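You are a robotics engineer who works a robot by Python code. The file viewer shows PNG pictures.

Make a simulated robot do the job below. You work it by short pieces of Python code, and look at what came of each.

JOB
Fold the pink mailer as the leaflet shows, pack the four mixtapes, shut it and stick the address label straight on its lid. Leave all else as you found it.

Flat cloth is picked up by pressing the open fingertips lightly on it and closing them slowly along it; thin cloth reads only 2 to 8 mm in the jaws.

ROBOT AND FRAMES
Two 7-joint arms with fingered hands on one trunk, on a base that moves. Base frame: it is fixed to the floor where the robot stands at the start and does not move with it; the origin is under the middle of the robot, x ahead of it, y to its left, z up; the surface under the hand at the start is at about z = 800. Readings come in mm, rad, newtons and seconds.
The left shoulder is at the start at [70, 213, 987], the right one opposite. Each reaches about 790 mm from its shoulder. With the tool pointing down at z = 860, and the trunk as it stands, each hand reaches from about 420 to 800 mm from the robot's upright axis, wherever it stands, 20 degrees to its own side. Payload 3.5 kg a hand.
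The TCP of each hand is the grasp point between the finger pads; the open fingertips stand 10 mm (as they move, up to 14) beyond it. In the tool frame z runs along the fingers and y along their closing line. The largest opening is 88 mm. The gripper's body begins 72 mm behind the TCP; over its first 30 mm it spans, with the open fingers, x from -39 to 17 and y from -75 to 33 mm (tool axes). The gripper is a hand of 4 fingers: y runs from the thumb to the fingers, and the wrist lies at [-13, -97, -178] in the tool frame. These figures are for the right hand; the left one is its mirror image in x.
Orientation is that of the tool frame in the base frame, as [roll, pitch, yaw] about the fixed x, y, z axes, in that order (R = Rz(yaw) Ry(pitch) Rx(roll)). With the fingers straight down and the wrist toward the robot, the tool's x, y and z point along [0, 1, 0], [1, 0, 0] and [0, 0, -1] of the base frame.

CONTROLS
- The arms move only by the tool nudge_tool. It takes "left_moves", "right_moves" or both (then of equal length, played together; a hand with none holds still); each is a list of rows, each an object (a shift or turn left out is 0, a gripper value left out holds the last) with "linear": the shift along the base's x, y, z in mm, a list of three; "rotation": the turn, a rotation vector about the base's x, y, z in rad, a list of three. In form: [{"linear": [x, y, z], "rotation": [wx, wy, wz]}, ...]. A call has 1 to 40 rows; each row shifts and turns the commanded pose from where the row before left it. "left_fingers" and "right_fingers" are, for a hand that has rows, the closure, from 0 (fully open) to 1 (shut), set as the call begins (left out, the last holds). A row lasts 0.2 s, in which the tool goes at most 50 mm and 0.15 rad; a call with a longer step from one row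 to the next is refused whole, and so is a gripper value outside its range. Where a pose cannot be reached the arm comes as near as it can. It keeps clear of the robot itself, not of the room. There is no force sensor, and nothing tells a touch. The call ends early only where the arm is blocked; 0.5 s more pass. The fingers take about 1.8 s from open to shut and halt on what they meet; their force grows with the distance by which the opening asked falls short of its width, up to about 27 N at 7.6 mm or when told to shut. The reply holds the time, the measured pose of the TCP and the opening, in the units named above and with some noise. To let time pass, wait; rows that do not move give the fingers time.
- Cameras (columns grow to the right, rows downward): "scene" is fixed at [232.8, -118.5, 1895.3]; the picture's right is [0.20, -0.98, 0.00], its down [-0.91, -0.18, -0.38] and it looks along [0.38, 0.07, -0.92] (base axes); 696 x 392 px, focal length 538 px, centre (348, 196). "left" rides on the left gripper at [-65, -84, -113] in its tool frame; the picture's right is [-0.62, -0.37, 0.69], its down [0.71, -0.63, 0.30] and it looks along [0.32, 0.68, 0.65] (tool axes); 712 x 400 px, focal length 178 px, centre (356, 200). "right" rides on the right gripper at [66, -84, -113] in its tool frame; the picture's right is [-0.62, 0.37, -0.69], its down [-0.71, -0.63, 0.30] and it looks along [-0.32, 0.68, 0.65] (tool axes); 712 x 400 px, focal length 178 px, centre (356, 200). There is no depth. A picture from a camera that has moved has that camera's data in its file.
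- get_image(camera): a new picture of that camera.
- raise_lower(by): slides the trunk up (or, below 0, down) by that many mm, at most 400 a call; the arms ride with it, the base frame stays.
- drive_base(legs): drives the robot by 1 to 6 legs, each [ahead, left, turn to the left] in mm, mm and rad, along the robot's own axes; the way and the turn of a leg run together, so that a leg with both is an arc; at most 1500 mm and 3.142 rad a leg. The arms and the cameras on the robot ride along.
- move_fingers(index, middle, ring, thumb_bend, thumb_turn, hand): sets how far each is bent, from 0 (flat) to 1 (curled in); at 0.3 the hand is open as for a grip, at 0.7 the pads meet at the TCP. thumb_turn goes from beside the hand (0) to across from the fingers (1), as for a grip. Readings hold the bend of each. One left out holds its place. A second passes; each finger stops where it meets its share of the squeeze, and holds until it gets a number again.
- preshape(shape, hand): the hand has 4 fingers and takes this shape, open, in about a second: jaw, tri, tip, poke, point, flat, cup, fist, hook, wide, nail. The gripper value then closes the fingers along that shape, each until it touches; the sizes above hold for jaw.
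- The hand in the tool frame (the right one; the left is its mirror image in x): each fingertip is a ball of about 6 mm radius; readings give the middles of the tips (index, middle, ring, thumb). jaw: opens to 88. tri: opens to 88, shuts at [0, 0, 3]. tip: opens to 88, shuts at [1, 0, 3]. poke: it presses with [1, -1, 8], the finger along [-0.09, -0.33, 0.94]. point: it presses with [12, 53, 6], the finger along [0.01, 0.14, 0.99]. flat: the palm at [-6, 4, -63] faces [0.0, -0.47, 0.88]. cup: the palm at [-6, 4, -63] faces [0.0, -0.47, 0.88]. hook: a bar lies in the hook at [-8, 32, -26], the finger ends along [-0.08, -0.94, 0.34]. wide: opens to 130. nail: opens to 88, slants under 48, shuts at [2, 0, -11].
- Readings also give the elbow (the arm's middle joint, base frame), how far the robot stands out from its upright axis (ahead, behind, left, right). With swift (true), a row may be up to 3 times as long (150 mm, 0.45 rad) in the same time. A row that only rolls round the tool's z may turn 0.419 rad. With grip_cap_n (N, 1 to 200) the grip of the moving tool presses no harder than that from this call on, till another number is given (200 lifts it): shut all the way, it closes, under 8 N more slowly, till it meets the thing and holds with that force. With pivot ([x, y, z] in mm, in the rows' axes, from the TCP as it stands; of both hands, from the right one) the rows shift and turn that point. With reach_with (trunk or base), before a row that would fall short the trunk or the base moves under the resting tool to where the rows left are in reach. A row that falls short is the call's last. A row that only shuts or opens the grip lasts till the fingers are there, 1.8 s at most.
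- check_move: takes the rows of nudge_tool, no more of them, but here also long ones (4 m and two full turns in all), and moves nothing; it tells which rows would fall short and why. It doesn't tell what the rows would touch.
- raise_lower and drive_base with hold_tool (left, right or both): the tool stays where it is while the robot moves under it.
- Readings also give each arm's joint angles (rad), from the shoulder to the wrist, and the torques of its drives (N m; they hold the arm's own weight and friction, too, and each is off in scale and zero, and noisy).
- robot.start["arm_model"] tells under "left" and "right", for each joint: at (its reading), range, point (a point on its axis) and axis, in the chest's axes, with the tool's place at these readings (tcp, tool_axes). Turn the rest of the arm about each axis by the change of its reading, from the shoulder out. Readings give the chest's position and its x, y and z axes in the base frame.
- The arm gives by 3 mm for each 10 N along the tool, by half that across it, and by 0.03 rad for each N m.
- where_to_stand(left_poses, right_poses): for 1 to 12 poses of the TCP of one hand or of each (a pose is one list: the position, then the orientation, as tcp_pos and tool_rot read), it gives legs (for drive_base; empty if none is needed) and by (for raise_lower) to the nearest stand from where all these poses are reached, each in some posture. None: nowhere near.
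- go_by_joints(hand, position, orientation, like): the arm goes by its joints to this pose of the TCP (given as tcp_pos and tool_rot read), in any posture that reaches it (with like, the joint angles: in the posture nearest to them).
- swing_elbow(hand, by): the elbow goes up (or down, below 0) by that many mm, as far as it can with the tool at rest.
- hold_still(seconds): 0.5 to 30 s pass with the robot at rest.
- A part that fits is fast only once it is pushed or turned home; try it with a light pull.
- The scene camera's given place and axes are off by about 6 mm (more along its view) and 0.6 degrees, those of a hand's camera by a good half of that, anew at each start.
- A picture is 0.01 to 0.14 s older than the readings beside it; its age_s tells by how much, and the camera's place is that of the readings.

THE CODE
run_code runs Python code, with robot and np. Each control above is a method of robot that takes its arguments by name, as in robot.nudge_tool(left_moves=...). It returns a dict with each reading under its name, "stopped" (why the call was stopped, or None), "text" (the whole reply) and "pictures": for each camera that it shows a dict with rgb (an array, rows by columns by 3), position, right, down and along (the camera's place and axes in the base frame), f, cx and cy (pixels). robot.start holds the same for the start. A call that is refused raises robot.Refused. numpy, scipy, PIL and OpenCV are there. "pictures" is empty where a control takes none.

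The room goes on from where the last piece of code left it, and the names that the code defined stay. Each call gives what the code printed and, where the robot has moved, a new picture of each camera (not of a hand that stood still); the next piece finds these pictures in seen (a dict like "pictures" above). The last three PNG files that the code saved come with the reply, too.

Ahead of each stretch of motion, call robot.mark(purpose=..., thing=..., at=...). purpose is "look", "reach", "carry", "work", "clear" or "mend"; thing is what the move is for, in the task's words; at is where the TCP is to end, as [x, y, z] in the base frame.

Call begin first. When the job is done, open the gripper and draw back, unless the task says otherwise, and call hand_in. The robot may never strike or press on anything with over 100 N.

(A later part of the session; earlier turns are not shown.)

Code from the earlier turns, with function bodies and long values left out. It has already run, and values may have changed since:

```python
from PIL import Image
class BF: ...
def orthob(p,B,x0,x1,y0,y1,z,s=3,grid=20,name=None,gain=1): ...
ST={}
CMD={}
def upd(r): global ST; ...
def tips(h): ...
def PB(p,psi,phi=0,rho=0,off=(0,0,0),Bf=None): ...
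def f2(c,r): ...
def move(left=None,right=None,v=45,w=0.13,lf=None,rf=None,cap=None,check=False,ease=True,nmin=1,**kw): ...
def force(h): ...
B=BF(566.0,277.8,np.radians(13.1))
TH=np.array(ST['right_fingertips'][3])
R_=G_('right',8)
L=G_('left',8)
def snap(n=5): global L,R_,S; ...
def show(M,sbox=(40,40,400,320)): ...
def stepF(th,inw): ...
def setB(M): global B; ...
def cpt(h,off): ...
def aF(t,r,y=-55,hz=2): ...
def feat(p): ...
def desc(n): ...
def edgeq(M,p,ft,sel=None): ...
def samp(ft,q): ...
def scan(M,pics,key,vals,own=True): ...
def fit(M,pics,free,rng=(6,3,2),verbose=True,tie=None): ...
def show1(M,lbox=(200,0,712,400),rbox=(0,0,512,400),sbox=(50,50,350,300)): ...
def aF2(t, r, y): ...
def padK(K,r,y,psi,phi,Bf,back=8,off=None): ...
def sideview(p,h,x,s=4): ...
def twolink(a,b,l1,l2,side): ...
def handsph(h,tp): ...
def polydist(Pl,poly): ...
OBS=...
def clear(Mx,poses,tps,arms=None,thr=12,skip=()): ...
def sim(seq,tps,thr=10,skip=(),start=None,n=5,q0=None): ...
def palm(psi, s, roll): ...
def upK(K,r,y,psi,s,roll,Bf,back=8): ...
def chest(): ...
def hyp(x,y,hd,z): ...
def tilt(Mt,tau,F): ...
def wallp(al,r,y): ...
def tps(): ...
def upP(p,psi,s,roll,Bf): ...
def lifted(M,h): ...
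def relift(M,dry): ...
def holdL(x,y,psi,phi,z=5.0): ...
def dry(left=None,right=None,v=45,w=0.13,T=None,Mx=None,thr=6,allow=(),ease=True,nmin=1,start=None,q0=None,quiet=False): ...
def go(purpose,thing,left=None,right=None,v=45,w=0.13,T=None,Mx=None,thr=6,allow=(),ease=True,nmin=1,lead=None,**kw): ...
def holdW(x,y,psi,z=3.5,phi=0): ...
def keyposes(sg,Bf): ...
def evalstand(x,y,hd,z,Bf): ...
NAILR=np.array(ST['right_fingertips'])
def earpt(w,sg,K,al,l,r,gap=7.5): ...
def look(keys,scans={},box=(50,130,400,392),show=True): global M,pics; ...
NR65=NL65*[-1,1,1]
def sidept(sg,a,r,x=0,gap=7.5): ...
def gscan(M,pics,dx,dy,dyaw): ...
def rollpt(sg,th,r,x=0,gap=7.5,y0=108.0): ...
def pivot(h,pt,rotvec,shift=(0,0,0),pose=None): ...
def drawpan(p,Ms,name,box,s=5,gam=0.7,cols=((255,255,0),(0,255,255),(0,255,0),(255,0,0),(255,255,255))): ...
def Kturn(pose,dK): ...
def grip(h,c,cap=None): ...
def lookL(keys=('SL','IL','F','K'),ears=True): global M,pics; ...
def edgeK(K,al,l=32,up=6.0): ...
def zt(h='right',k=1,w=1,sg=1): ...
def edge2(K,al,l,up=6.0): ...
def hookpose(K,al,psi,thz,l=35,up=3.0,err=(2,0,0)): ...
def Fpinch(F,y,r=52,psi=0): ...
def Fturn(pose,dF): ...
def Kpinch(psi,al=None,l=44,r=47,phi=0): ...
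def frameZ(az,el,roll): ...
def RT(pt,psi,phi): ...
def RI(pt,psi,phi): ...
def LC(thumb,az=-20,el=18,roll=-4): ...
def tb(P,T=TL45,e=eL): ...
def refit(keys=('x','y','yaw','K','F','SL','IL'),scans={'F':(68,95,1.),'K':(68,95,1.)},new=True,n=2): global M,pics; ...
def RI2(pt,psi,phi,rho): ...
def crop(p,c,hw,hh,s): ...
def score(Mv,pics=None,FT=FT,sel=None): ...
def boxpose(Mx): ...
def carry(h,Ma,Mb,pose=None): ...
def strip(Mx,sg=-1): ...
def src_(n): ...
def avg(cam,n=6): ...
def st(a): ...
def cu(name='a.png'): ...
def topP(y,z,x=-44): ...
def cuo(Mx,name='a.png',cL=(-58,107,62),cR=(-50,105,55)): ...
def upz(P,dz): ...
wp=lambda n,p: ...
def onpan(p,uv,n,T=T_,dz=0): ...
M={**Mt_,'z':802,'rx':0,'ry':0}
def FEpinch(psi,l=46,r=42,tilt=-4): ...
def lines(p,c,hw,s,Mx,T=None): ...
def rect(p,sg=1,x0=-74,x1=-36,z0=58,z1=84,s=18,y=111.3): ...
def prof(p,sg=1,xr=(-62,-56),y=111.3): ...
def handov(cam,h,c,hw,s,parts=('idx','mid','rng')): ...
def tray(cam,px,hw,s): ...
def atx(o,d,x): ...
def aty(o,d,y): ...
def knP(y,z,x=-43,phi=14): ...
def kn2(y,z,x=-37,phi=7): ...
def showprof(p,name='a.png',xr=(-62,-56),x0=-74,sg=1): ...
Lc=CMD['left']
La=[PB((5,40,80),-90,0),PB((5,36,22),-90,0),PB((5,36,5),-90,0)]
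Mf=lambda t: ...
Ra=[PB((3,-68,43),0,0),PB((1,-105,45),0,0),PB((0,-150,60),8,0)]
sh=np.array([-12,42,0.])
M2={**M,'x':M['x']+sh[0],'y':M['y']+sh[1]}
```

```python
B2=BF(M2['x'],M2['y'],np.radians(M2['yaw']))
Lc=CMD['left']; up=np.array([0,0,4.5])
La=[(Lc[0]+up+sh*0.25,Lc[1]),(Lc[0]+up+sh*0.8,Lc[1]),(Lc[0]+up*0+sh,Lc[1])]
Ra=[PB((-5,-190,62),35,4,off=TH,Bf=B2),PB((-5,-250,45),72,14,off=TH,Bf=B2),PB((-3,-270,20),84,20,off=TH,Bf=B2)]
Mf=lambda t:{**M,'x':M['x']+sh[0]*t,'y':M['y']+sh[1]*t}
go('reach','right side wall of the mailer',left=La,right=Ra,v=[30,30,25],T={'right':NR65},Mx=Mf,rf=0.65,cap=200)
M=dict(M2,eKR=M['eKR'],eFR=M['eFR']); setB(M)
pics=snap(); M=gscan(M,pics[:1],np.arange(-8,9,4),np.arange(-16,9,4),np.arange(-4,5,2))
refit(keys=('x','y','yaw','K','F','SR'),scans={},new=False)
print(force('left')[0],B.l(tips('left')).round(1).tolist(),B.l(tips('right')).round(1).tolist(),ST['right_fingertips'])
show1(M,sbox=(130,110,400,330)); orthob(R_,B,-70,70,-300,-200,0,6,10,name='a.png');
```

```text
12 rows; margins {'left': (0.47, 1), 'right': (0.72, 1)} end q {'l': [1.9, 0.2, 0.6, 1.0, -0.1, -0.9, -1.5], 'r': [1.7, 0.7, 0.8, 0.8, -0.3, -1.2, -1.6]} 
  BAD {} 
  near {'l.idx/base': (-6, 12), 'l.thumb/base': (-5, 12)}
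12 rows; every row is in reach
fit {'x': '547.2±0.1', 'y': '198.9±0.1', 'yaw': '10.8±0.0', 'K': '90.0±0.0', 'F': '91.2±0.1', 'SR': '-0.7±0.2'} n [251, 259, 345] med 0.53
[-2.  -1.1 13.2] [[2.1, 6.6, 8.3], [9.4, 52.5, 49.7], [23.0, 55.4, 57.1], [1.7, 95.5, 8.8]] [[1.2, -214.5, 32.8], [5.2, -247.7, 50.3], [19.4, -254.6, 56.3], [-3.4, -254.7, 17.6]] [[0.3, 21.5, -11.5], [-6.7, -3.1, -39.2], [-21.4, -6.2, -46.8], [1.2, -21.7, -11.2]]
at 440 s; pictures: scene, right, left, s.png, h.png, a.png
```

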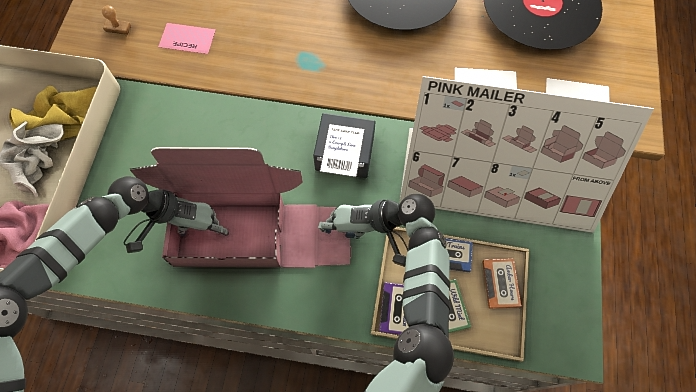

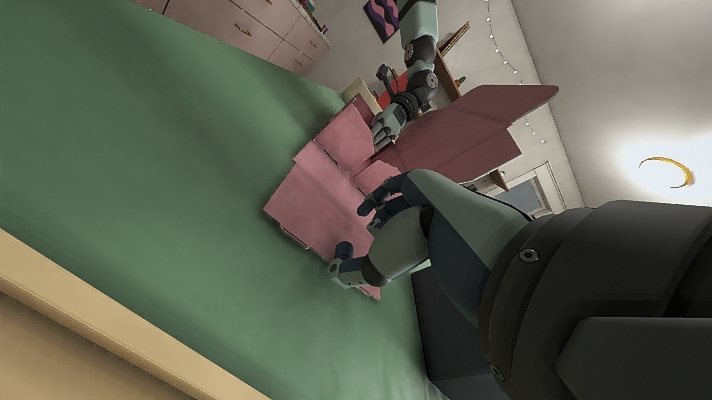

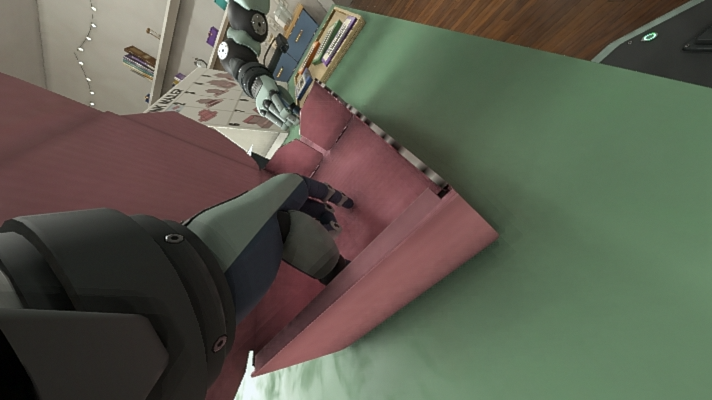

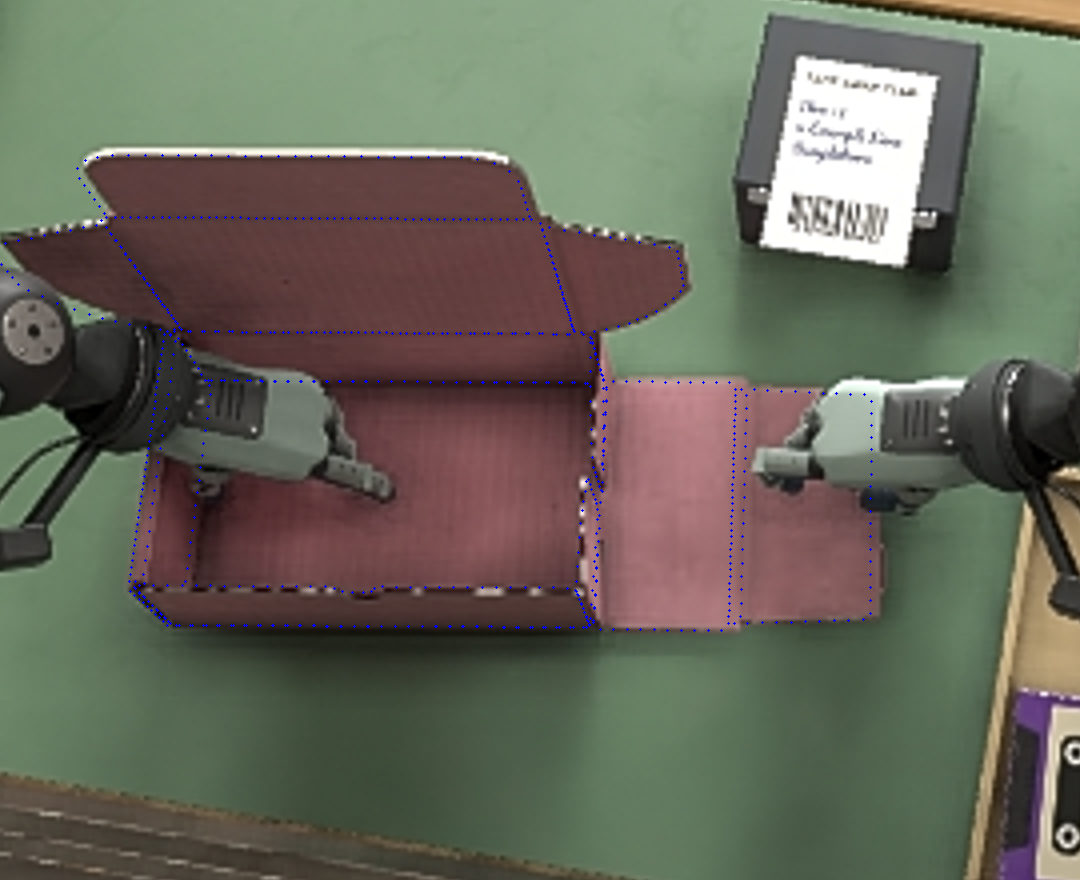

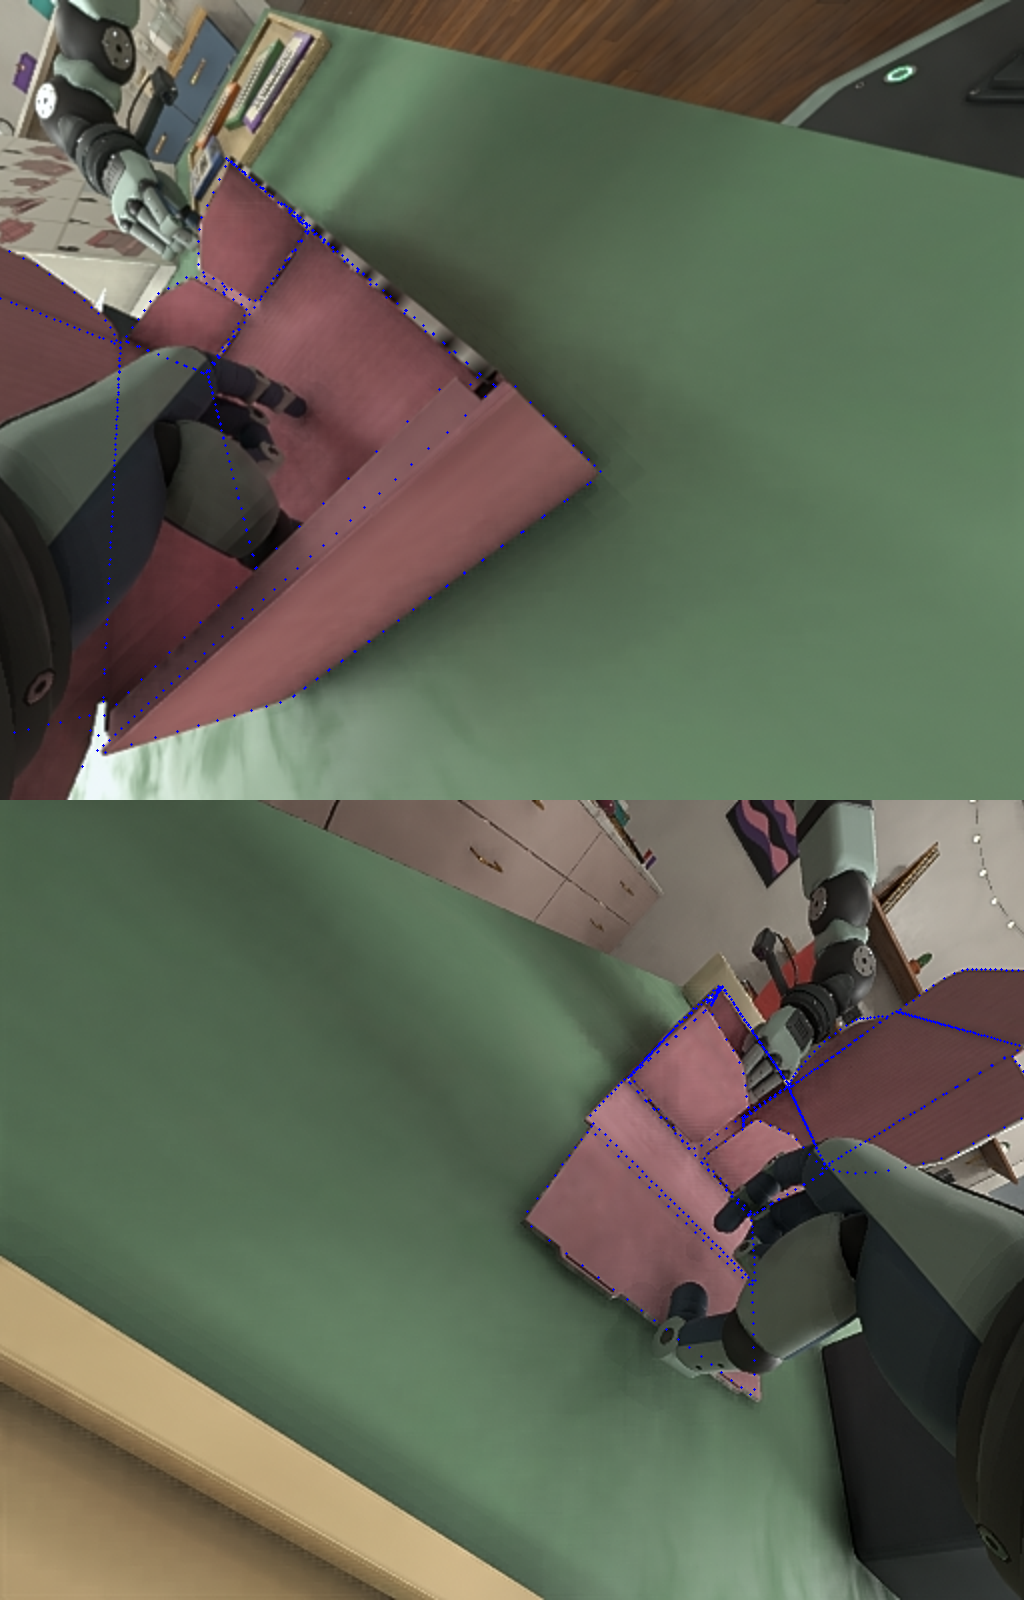

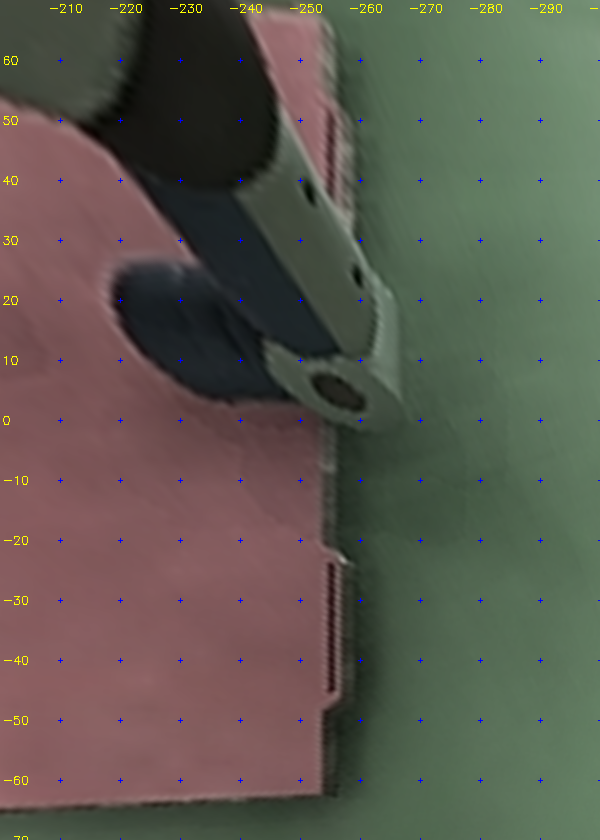

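```python
R1_=[PB((-2,-268,14),85,17,off=TH),PB((-2,-267,5),85,16,off=TH),PB((-2,-259,-0.5),86,16,off=TH),PB((-2,-247,-0.5),86,16,off=TH)]
go('reach','right side wall of the mailer',right=R1_,v=[18,14,10,9])
print(B.l(tips('right')).round(1).tolist(),ST['right_fingertips'][3])
R2_=[PB(sidept(1,a,r,-2)+[0,0,3],86,phi,off=TH) for a,r,phi in ((4,136,16),(9,135,16))]
go('work','right side wall of the mailer',right=R2_,v=[9,12],Mx=lambda t:{**M,'SR':9*t})
M['SR']=7
refit(keys=('x','y','yaw','SR'),scans={'SR':(0,20,1.)})
print(force('left')[0],force('right')[0],B.l(tips('right')).round(1).tolist(),ST['right_fingertips'][3])
Image.fromarray(np.hstack([st(crop(R_,tips('right')[3],50,50,8)),st(crop(R_,B.w((0,-110,10)),50,50,8))])).save('a.png')
```

```text
5 rows; margins {'right': (0.73, 3)} end q {'r': [1.7, 0.6, 0.7, 0.8, -0.4, -1.2, -1.5]} 
  BAD {} 
  near {'r.thumb/IR': (-8, 4)}
5 rows; every row is in reach
[[2.9, -212.6, 17.9], [7.3, -244.2, 38.1], [21.5, -250.3, 44.8], [-0.4, -256.3, 6.2]] [0.4, -23.9, -11.9]
2 rows; margins {'right': (0.77, 1)} end q {'r': [1.7, 0.6, 0.6, 0.8, -0.4, -1.2, -1.5]} 
  BAD {} 
  near {'r.thumb/IR': (-6, 1)}
2 rows; every row is in reach
fit {'x': '544.7±0.1', 'y': '210.3±0.1', 'yaw': '10.4±0.0', 'SR': '1.8±0.2'} n [248, 266, 357] med 0.58
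[-1.6  7.3 16.1] [ 0.8 -9.  -2. ] [[2.3, -217.8, 25.3], [7.4, -249.4, 45.1], [21.7, -255.4, 51.5], [-0.7, -263.6, 10.6]] [0.4, -26.7, -10.0]
at 445 s; pictures: scene, right, left, a.png
```

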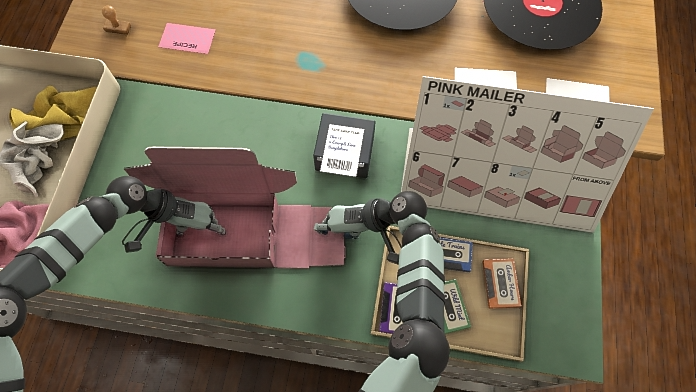

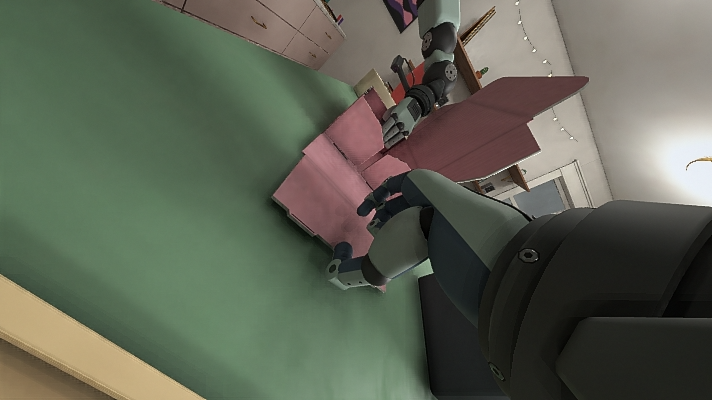

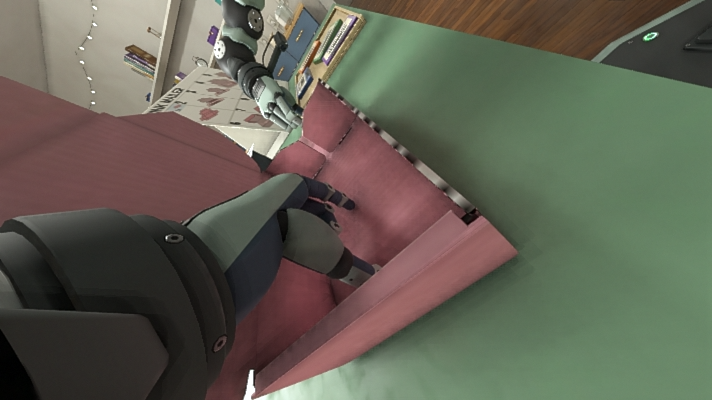

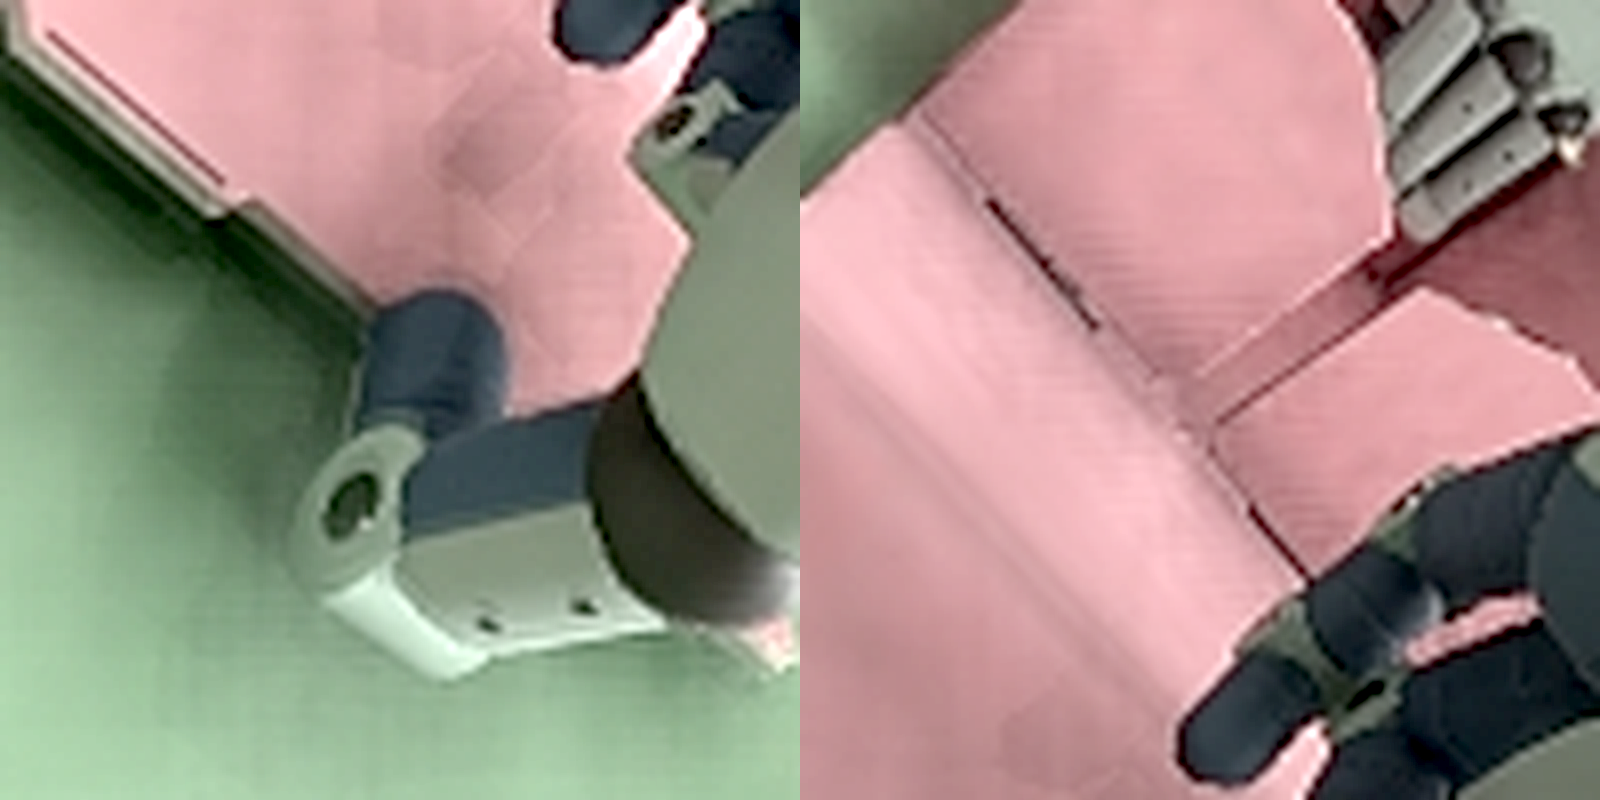

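```python
print(B.l(CMD['right'][0]+CMD['right'][1]@TH).round(1),B.l(CMD['left'][0]).round(1))
Ld=upz(CMD['left'],-4)
R3_=[PB(sidept(1,a,r,-2,gap=g)+[0,0,2.5],86,phi,off=TH) for a,r,g,phi in ((10,147,-5,17),(22,146,-3,19),(36,143,0,21))]
go('work','right side wall of the mailer',left=[Ld]*3,right=R3_,v=[14,20,22],Mx=lambda t:{**M,'SR':3+33*t})
M['SR']=32
refit(keys=('x','y','yaw','SR','eKR','eFR'),scans={'SR':(0,45,1.)})
print(force('left')[0],force('right')[0],B.l(tips('right')).round(1).tolist(),ST['right_fingertips'][3])
Image.fromarray(np.hstack([st(crop(R_,tips('right')[3],50,50,8)),st(crop(L,B.w((0,-140,50)),40,40,10))])).save('a.png')
```

```text
[   0.3 -256.6   17.7] [ 3.  39.9  5. ]
5 rows; margins {'left': (0.56, 1), 'right': (0.82, 3)} end q {'l': [1.9, 0.2, 0.6, 1.0, -0.1, -0.9, -1.5], 'r': [1.9, 0.6, 0.7, 1.0, -0.4, -1.2, -1.4]} 
  BAD {} 
  near {'l.thumb/base': (-8, 1), 'l.idx/base': (-5, 2), 'r.thumb/IR': (-5, 5)}
5 rows; every row is in reach
fit {'x': '545.6±0.1', 'y': '209.9±0.0', 'yaw': '10.4±0.0', 'SR': '0.1±0.1', 'eKR': '86.1±0.5', 'eFR': '96.8±0.7'} n [277, 226, 379] med 0.50
[-1.4  7.1 21.3] [ 0.2  0.4 -1.6] [[-0.0, -183.5, 101.0], [4.7, -216.8, 118.0], [19.0, -223.4, 124.0], [-3.8, -223.8, 84.8]] [1.5, -22.0, -11.0]
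at 449 s; pictures: scene, right, a.png
```

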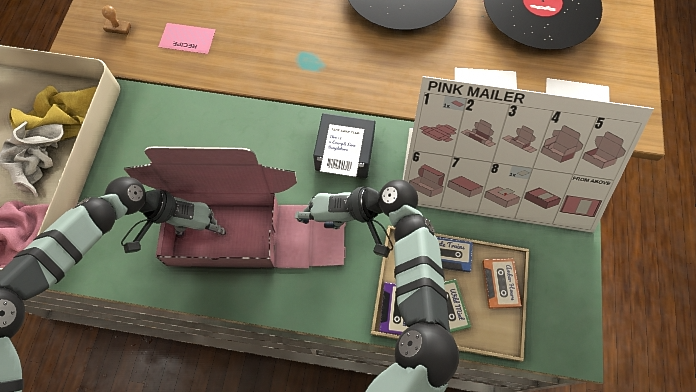

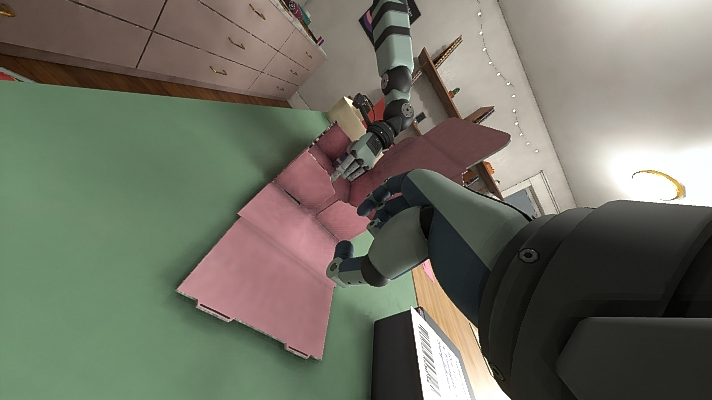

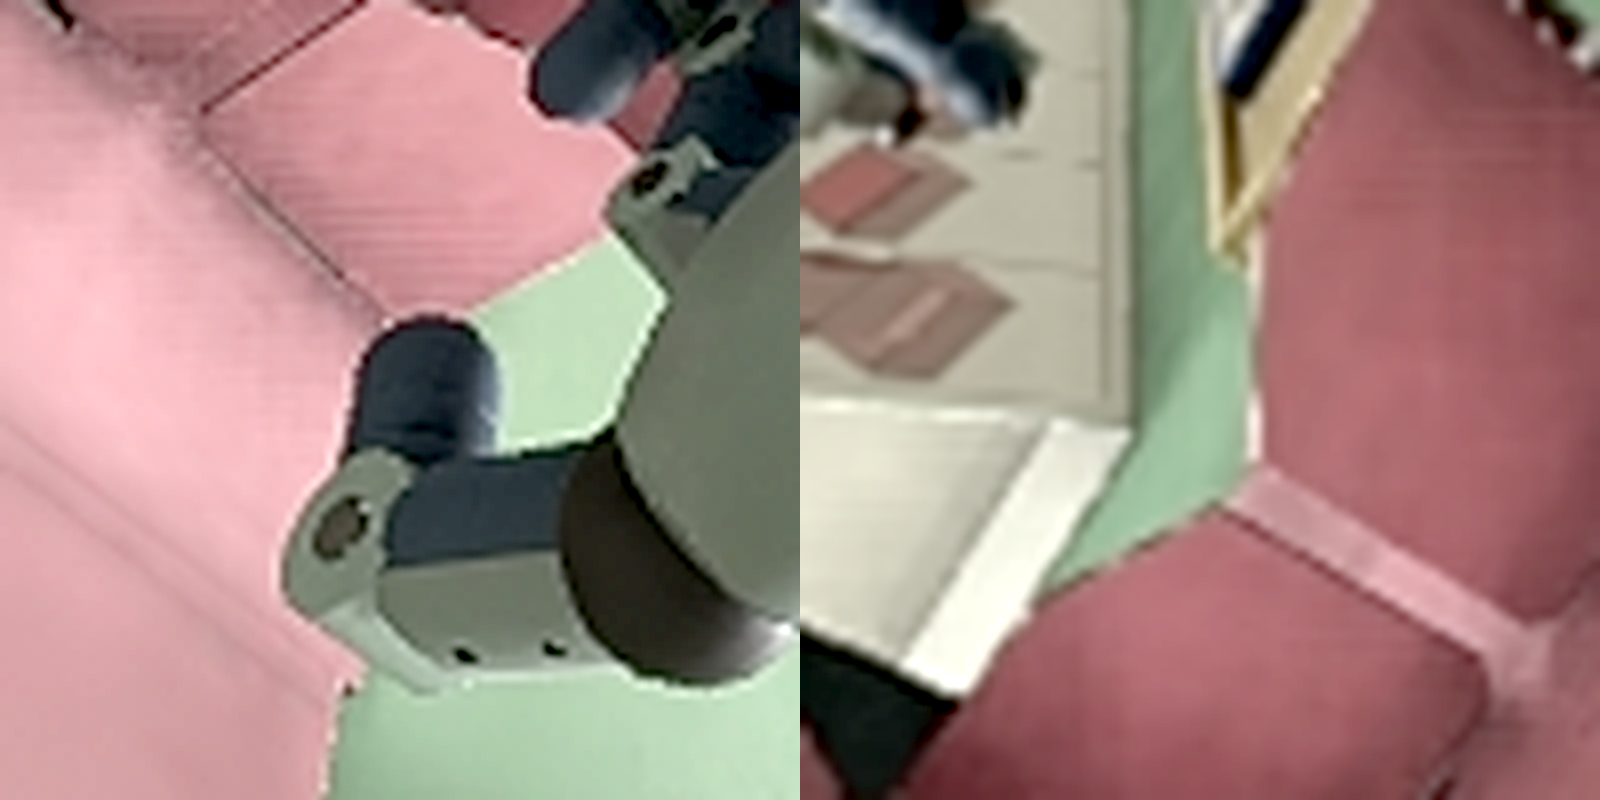

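```python
M['SR']=0
R1_=[PB((-2,-258,45),86,13,off=TH),PB((-2,-270,16),86,7,off=TH),PB((-2,-270,5),86,6,off=TH),PB((-2,-266,4.5),86,6,off=TH),PB((-2,-256.5,4.5),86,6,off=TH)]
go('mend','right side wall of the mailer (slipped off the thumb nail)',right=R1_,v=[35,25,10,5,4])
snap(); print(force('right')[0],force('left')[0],B.l(tips('right')).round(1).tolist(),ST['right_fingertips'][3])
Image.fromarray(np.hstack([st(crop(R_,tips('right')[3],40,40,10)),orthob(R_,B,-40,40,-290,-210,0,10,10)])).save('a.png')
```

```text
9 rows; margins {'right': (0.83, 2)} end q {'r': [1.8, 0.5, 0.4, 0.9, -0.5, -1.1, -1.5]} 
  BAD {} 
  near {'r.thumb/IR': (-4, 9), 'r.idx/IR': (1, 6)}
9 rows; every row is in reach
[-0.9 -7.8  8. ] [-0.4  6.7 21.7] [[3.3, -217.5, 11.2], [8.4, -245.2, 36.3], [22.7, -250.0, 43.6], [-0.5, -262.7, 6.0]] [1.1, -24.2, -10.9]
at 454 s; pictures: scene, right, a.png
```

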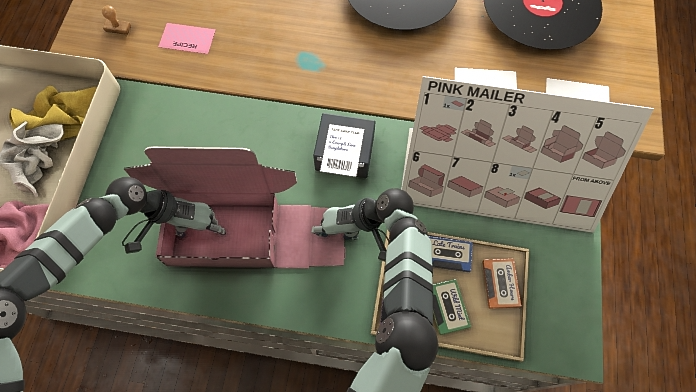

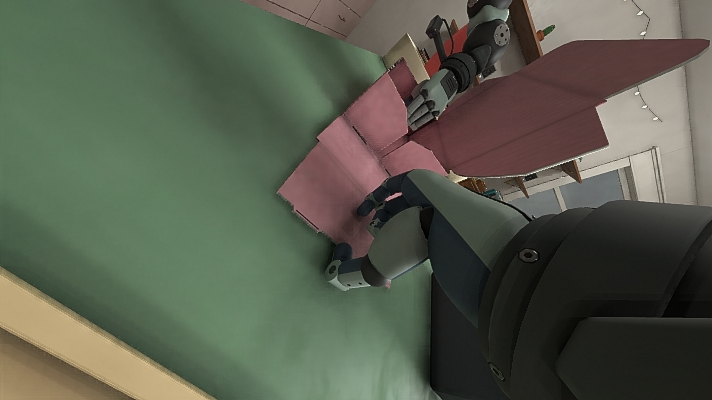

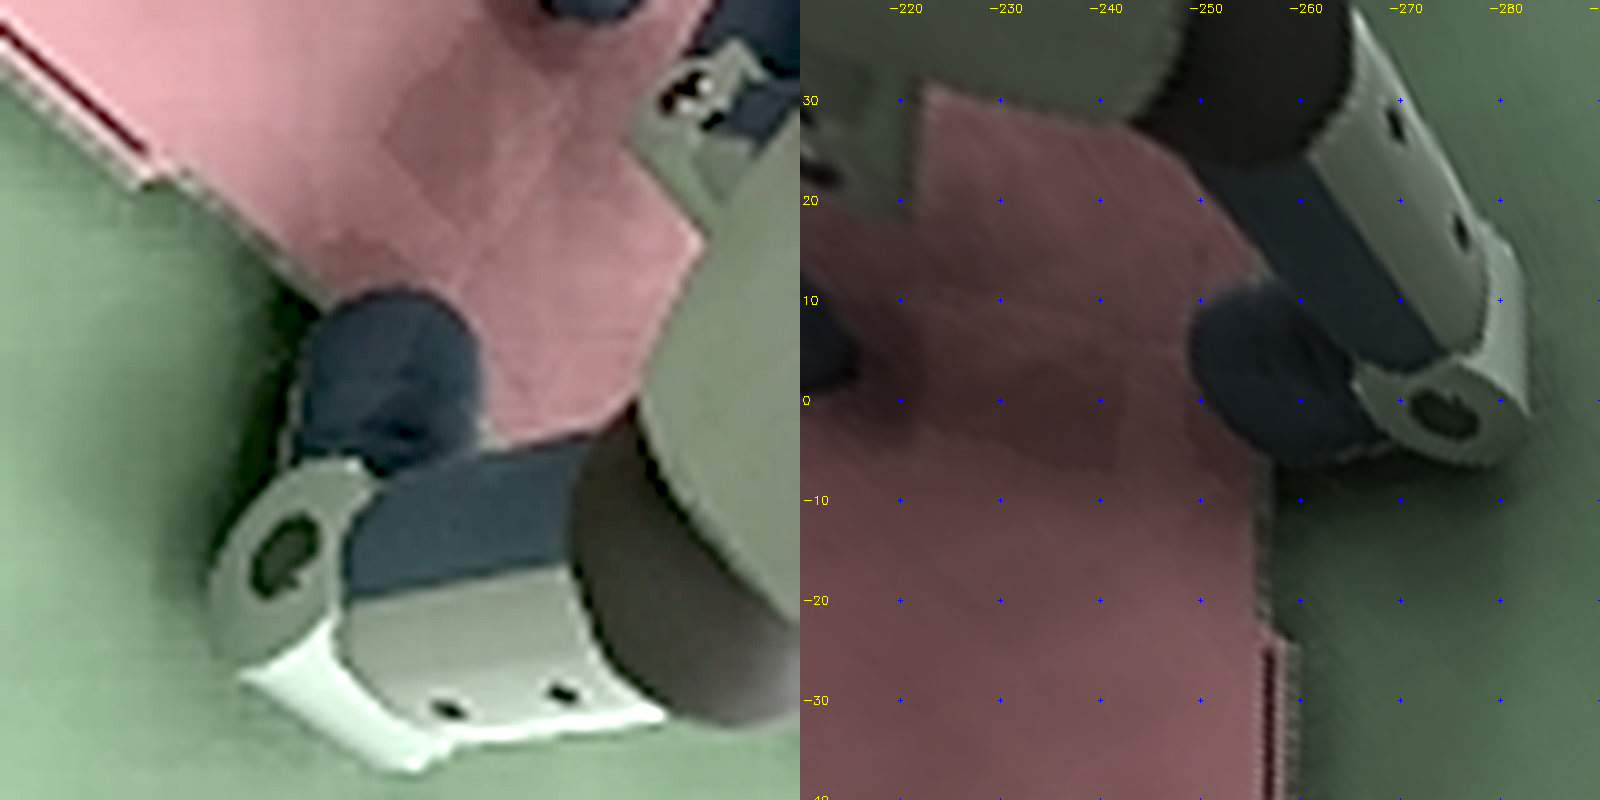

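```python
move(right=[PB((-2,-253,6.8),86,6,off=TH)],v=2.5,ease=False)
snap(); print(force('right')[0],force('left')[0],B.l(tips('right')).round(1).tolist(),ST['right_fingertips'][3])
Image.fromarray(np.hstack([st(crop(R_,tips('right')[3],40,40,10)),orthob(R_,B,-40,40,-290,-210,0,10,10)])).save('a.png')
```

```text
[ -0.7 -14.3   7.3] [-0.9  8.  21.4] [[2.1, -215.9, 11.5], [7.1, -243.5, 36.7], [21.5, -248.3, 44.1], [-1.0, -261.8, 6.6]] [0.3, -24.8, -11.1]
at 457 s; pictures: scene, a.png
```

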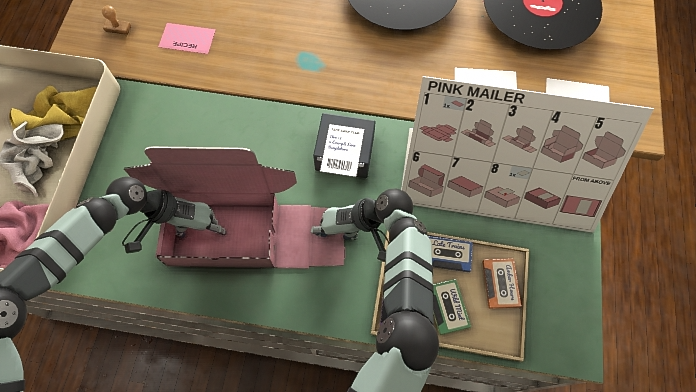

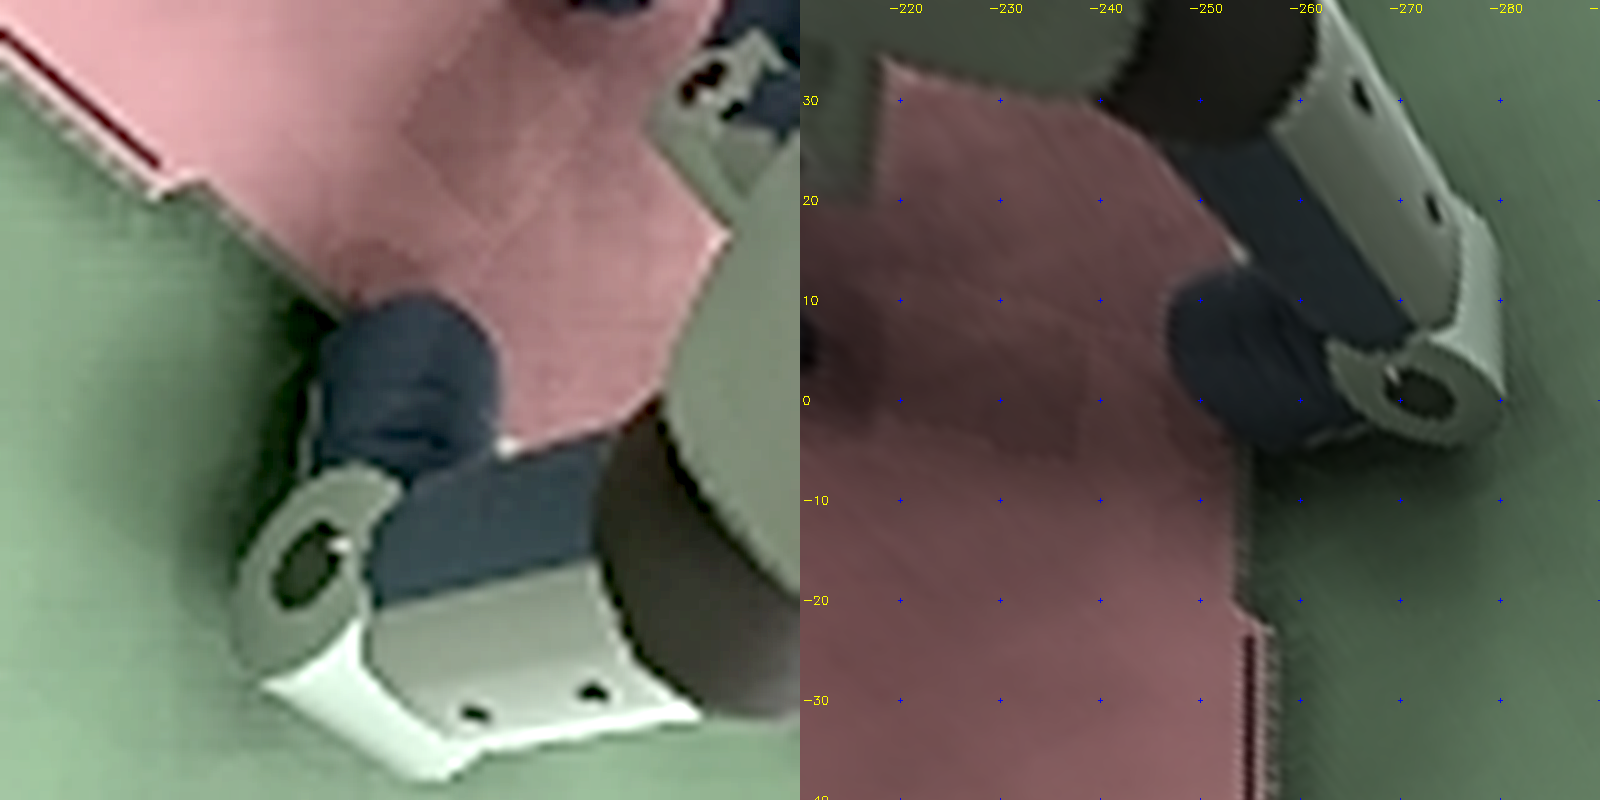

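```python
def scoop(a,phi,over=7.5,Re=143.3,x=-2):
    a_=np.radians(a); d=np.array([0,-np.cos(a_),np.sin(a_)]); E=np.array([x,-110.3,-1.])+Re*d
    t=np.radians(phi-6); off=np.array([0,-(7.8*np.cos(t)+7.3*np.sin(t)),7.3*np.cos(t)-7.8*np.sin(t)])
    return PB(E+off-over*d+[0,0,2.4],86,phi,off=TH)
Ld=upz(CMD['left'],-4)
go('work','right side wall of the mailer',left=[Ld]*3,right=[scoop(1.5,8),scoop(4,16),scoop(7,26)],v=4,w=0.05,Mx=lambda t:{**M,'SR':7*t})
M['SR']=6
refit(keys=('x','y','yaw','SR'),scans={'SR':(0,20,.5)})
print(force('right')[0],force('left')[0],B.l(tips('right')).round(1).tolist(),ST['right_fingertips'][3])
Image.fromarray(st(crop(R_,tips('right')[3],50,40,10))).save('a.png')
```

```text
9 rows; margins {'left': (0.56, 9), 'right': (0.7, 9)} end q {'l': [1.8, 0.2, 0.6, 1.0, -0.1, -0.9, -1.5], 'r': [1.6, 0.7, 0.9, 0.7, -0.5, -1.3, -1.5]} 
  BAD {} 
  near {'l.idx/base': (-7, 1), 'l.thumb/base': (-6, 1), 'r.thumb/IR': (-3, 7)}
9 rows; every row is in reach
fit {'x': '545.2±0.1', 'y': '211.0±0.1', 'yaw': '10.2±0.0', 'SR': '4.1±0.1'} n [257, 241, 352] med 0.58
[  2.4 -11.5  -0.4] [-5.7  6.4 28.1] [[0.3, -222.8, 39.0], [4.8, -257.5, 53.2], [19.1, -264.6, 58.7], [-3.4, -264.2, 18.1]] [1.1, -25.0, -10.8]
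at 462 s; pictures: scene, right, a.png
```

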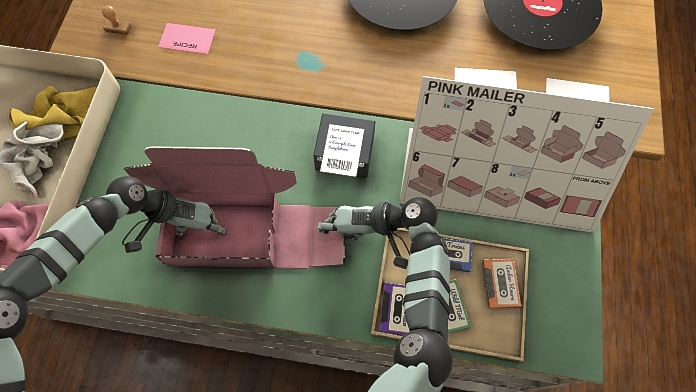

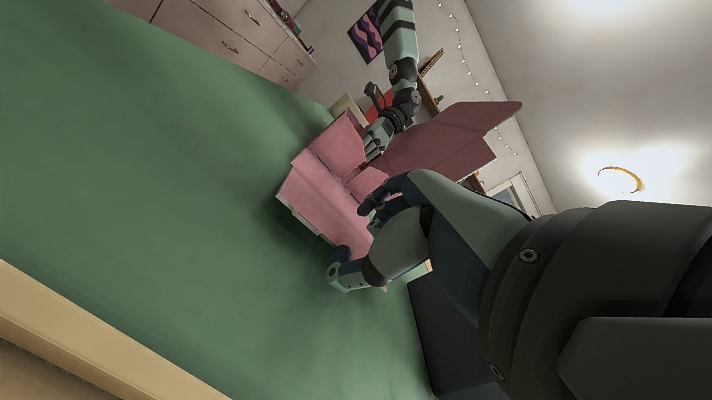

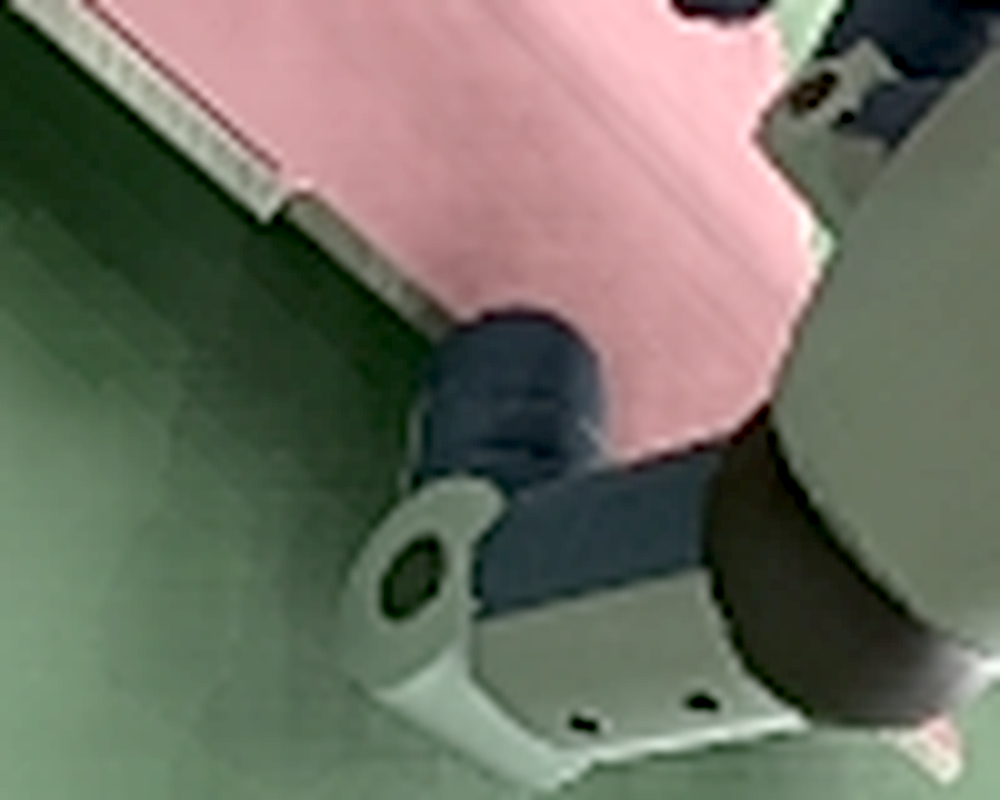

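```python
def sc2(a,phi,r,g): return PB(sidept(1,a,r,-2,gap=g)+[0,0,2.4],84,phi,off=TH)
print(B.l(CMD['right'][0]+CMD['right'][1]@TH).round(1),sidept(1,7,146,-2,gap=-3)+[0,0,2.4])
go('work','right side wall of the mailer',right=[sc2(8.5,36,145,-2.5),sc2(14,38,143.5,-1),sc2(22,38,141,2)],v=7,w=0.07,Mx=lambda t:{**M,'SR':4+18*t})
M['SR']=19
refit(keys=('x','y','yaw','SR','TR'),scans={'SR':(0,30,.5)})
print(force('right')[0],force('left')[0],B.l(tips('right')).round(1).tolist(),ST['right_fingertips'][3])
Image.fromarray(st(crop(R_,tips('right')[3],50,40,10))).save('a.png')
```

```text
[  -0.7 -256.1   22.1] [  -2.         -254.84613011   24.17056259]
8 rows; margins {'right': (0.66, 4)} end q {'r': [1.5, 0.7, 1.1, 0.8, -0.5, -1.3, -1.4]} 
  BAD {} 
  near {'r.thumb/IR': (-8, 7)}
8 rows; every row is in reach
fit {'x': '545.2±0.1', 'y': '210.3±0.1', 'yaw': '10.0±0.0', 'SR': '22.8±0.2', 'TR': '7.6±0.7'} n [254, 208, 372] med 0.50
[ 1.5 -5.1  1.4] [-5.5  6.2 28. ] [[0.9, -210.1, 79.7], [4.4, -247.0, 86.4], [18.3, -255.5, 90.5], [-4.6, -243.0, 54.8]] [2.8, -20.0, -12.4]
at 466 s; pictures: scene, right, a.png
```

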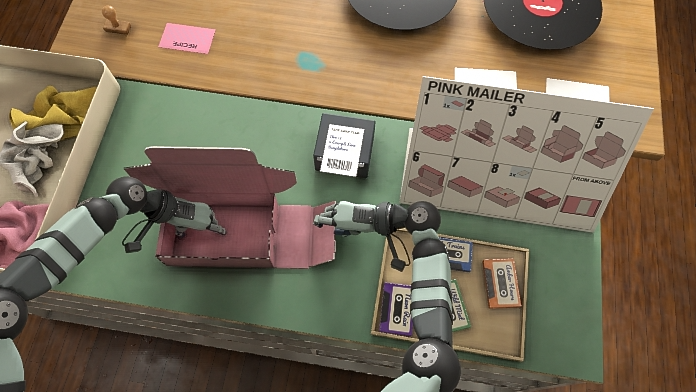

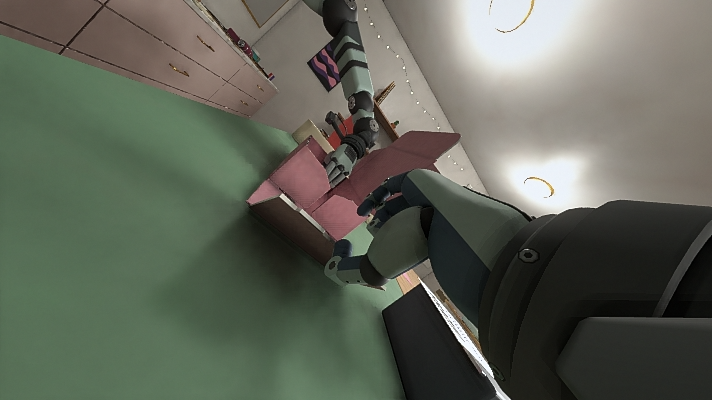

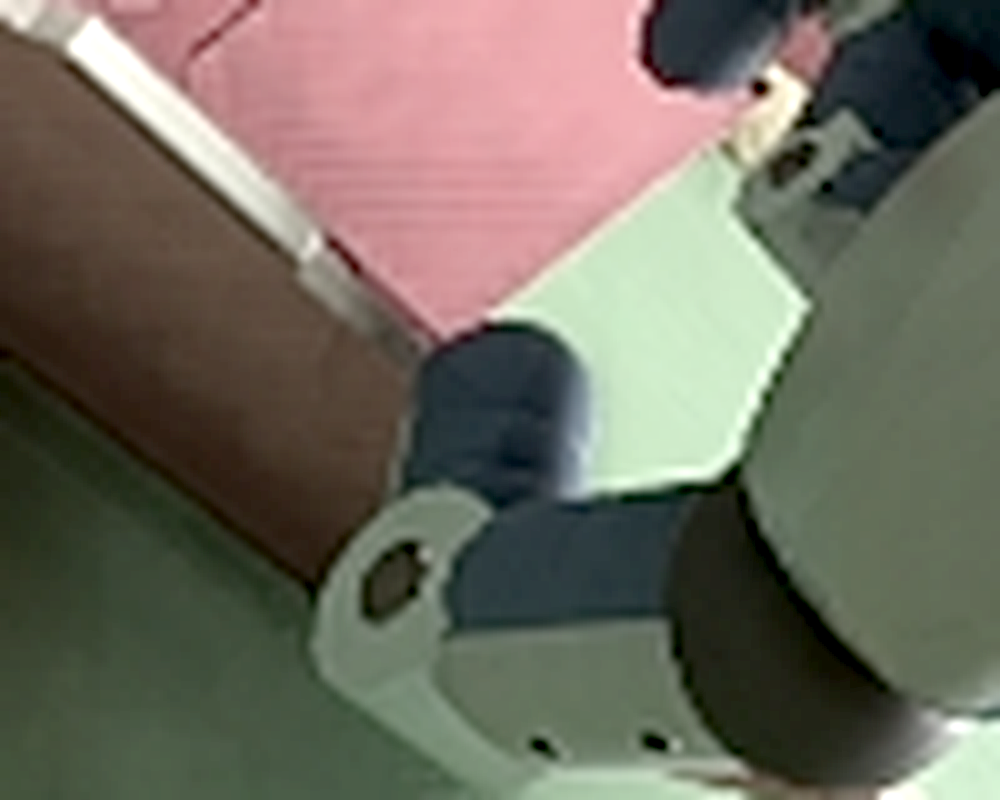

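```python
go('work','right side wall of the mailer',right=[sc2(32,37,139,4),sc2(45,33,135,7),sc2(60,26,131,7.5)],v=[12,16,18],w=0.09,Mx=lambda t:{**M,'SR':23+37*t})
M['SR']=55
refit(keys=('x','y','yaw','SR','TR','K','F'),scans={'SR':(30,70,1.),'TR':(0,40,2.)})
print(force('right')[0],force('left')[0],B.l(tips('right')).round(1).tolist(),ST['right_fingertips'][3])
Image.fromarray(st(crop(R_,tips('right')[3],50,40,10))).save('a.png'); show1(M,sbox=(130,110,400,330))
```

```text
6 rows; margins {'right': (0.72, 1)} end q {'r': [1.9, 0.6, 0.7, 1.1, -0.4, -1.0, -1.4]} 
  BAD {} 
  near {'r.thumb/IR': (1, 5)}
6 rows; every row is in reach
fit {'x': '545.8±0.1', 'y': '209.9±0.1', 'yaw': '10.2±0.0', 'SR': '46.2±0.3', 'TR': '30.6±0.9', 'K': '90.1±0.1', 'F': '91.2±0.1'} n [245, 233, 258] med 0.51
[ 0.   0.2 -1.6] [-3.4  3.7 27.5] [[0.5, -143.6, 129.8], [3.9, -178.5, 143.8], [17.9, -186.1, 149.2], [-4.0, -182.4, 110.7]] [0.7, -21.9, -11.6]
at 471 s; pictures: scene, right, a.png, s.png, h.png
```

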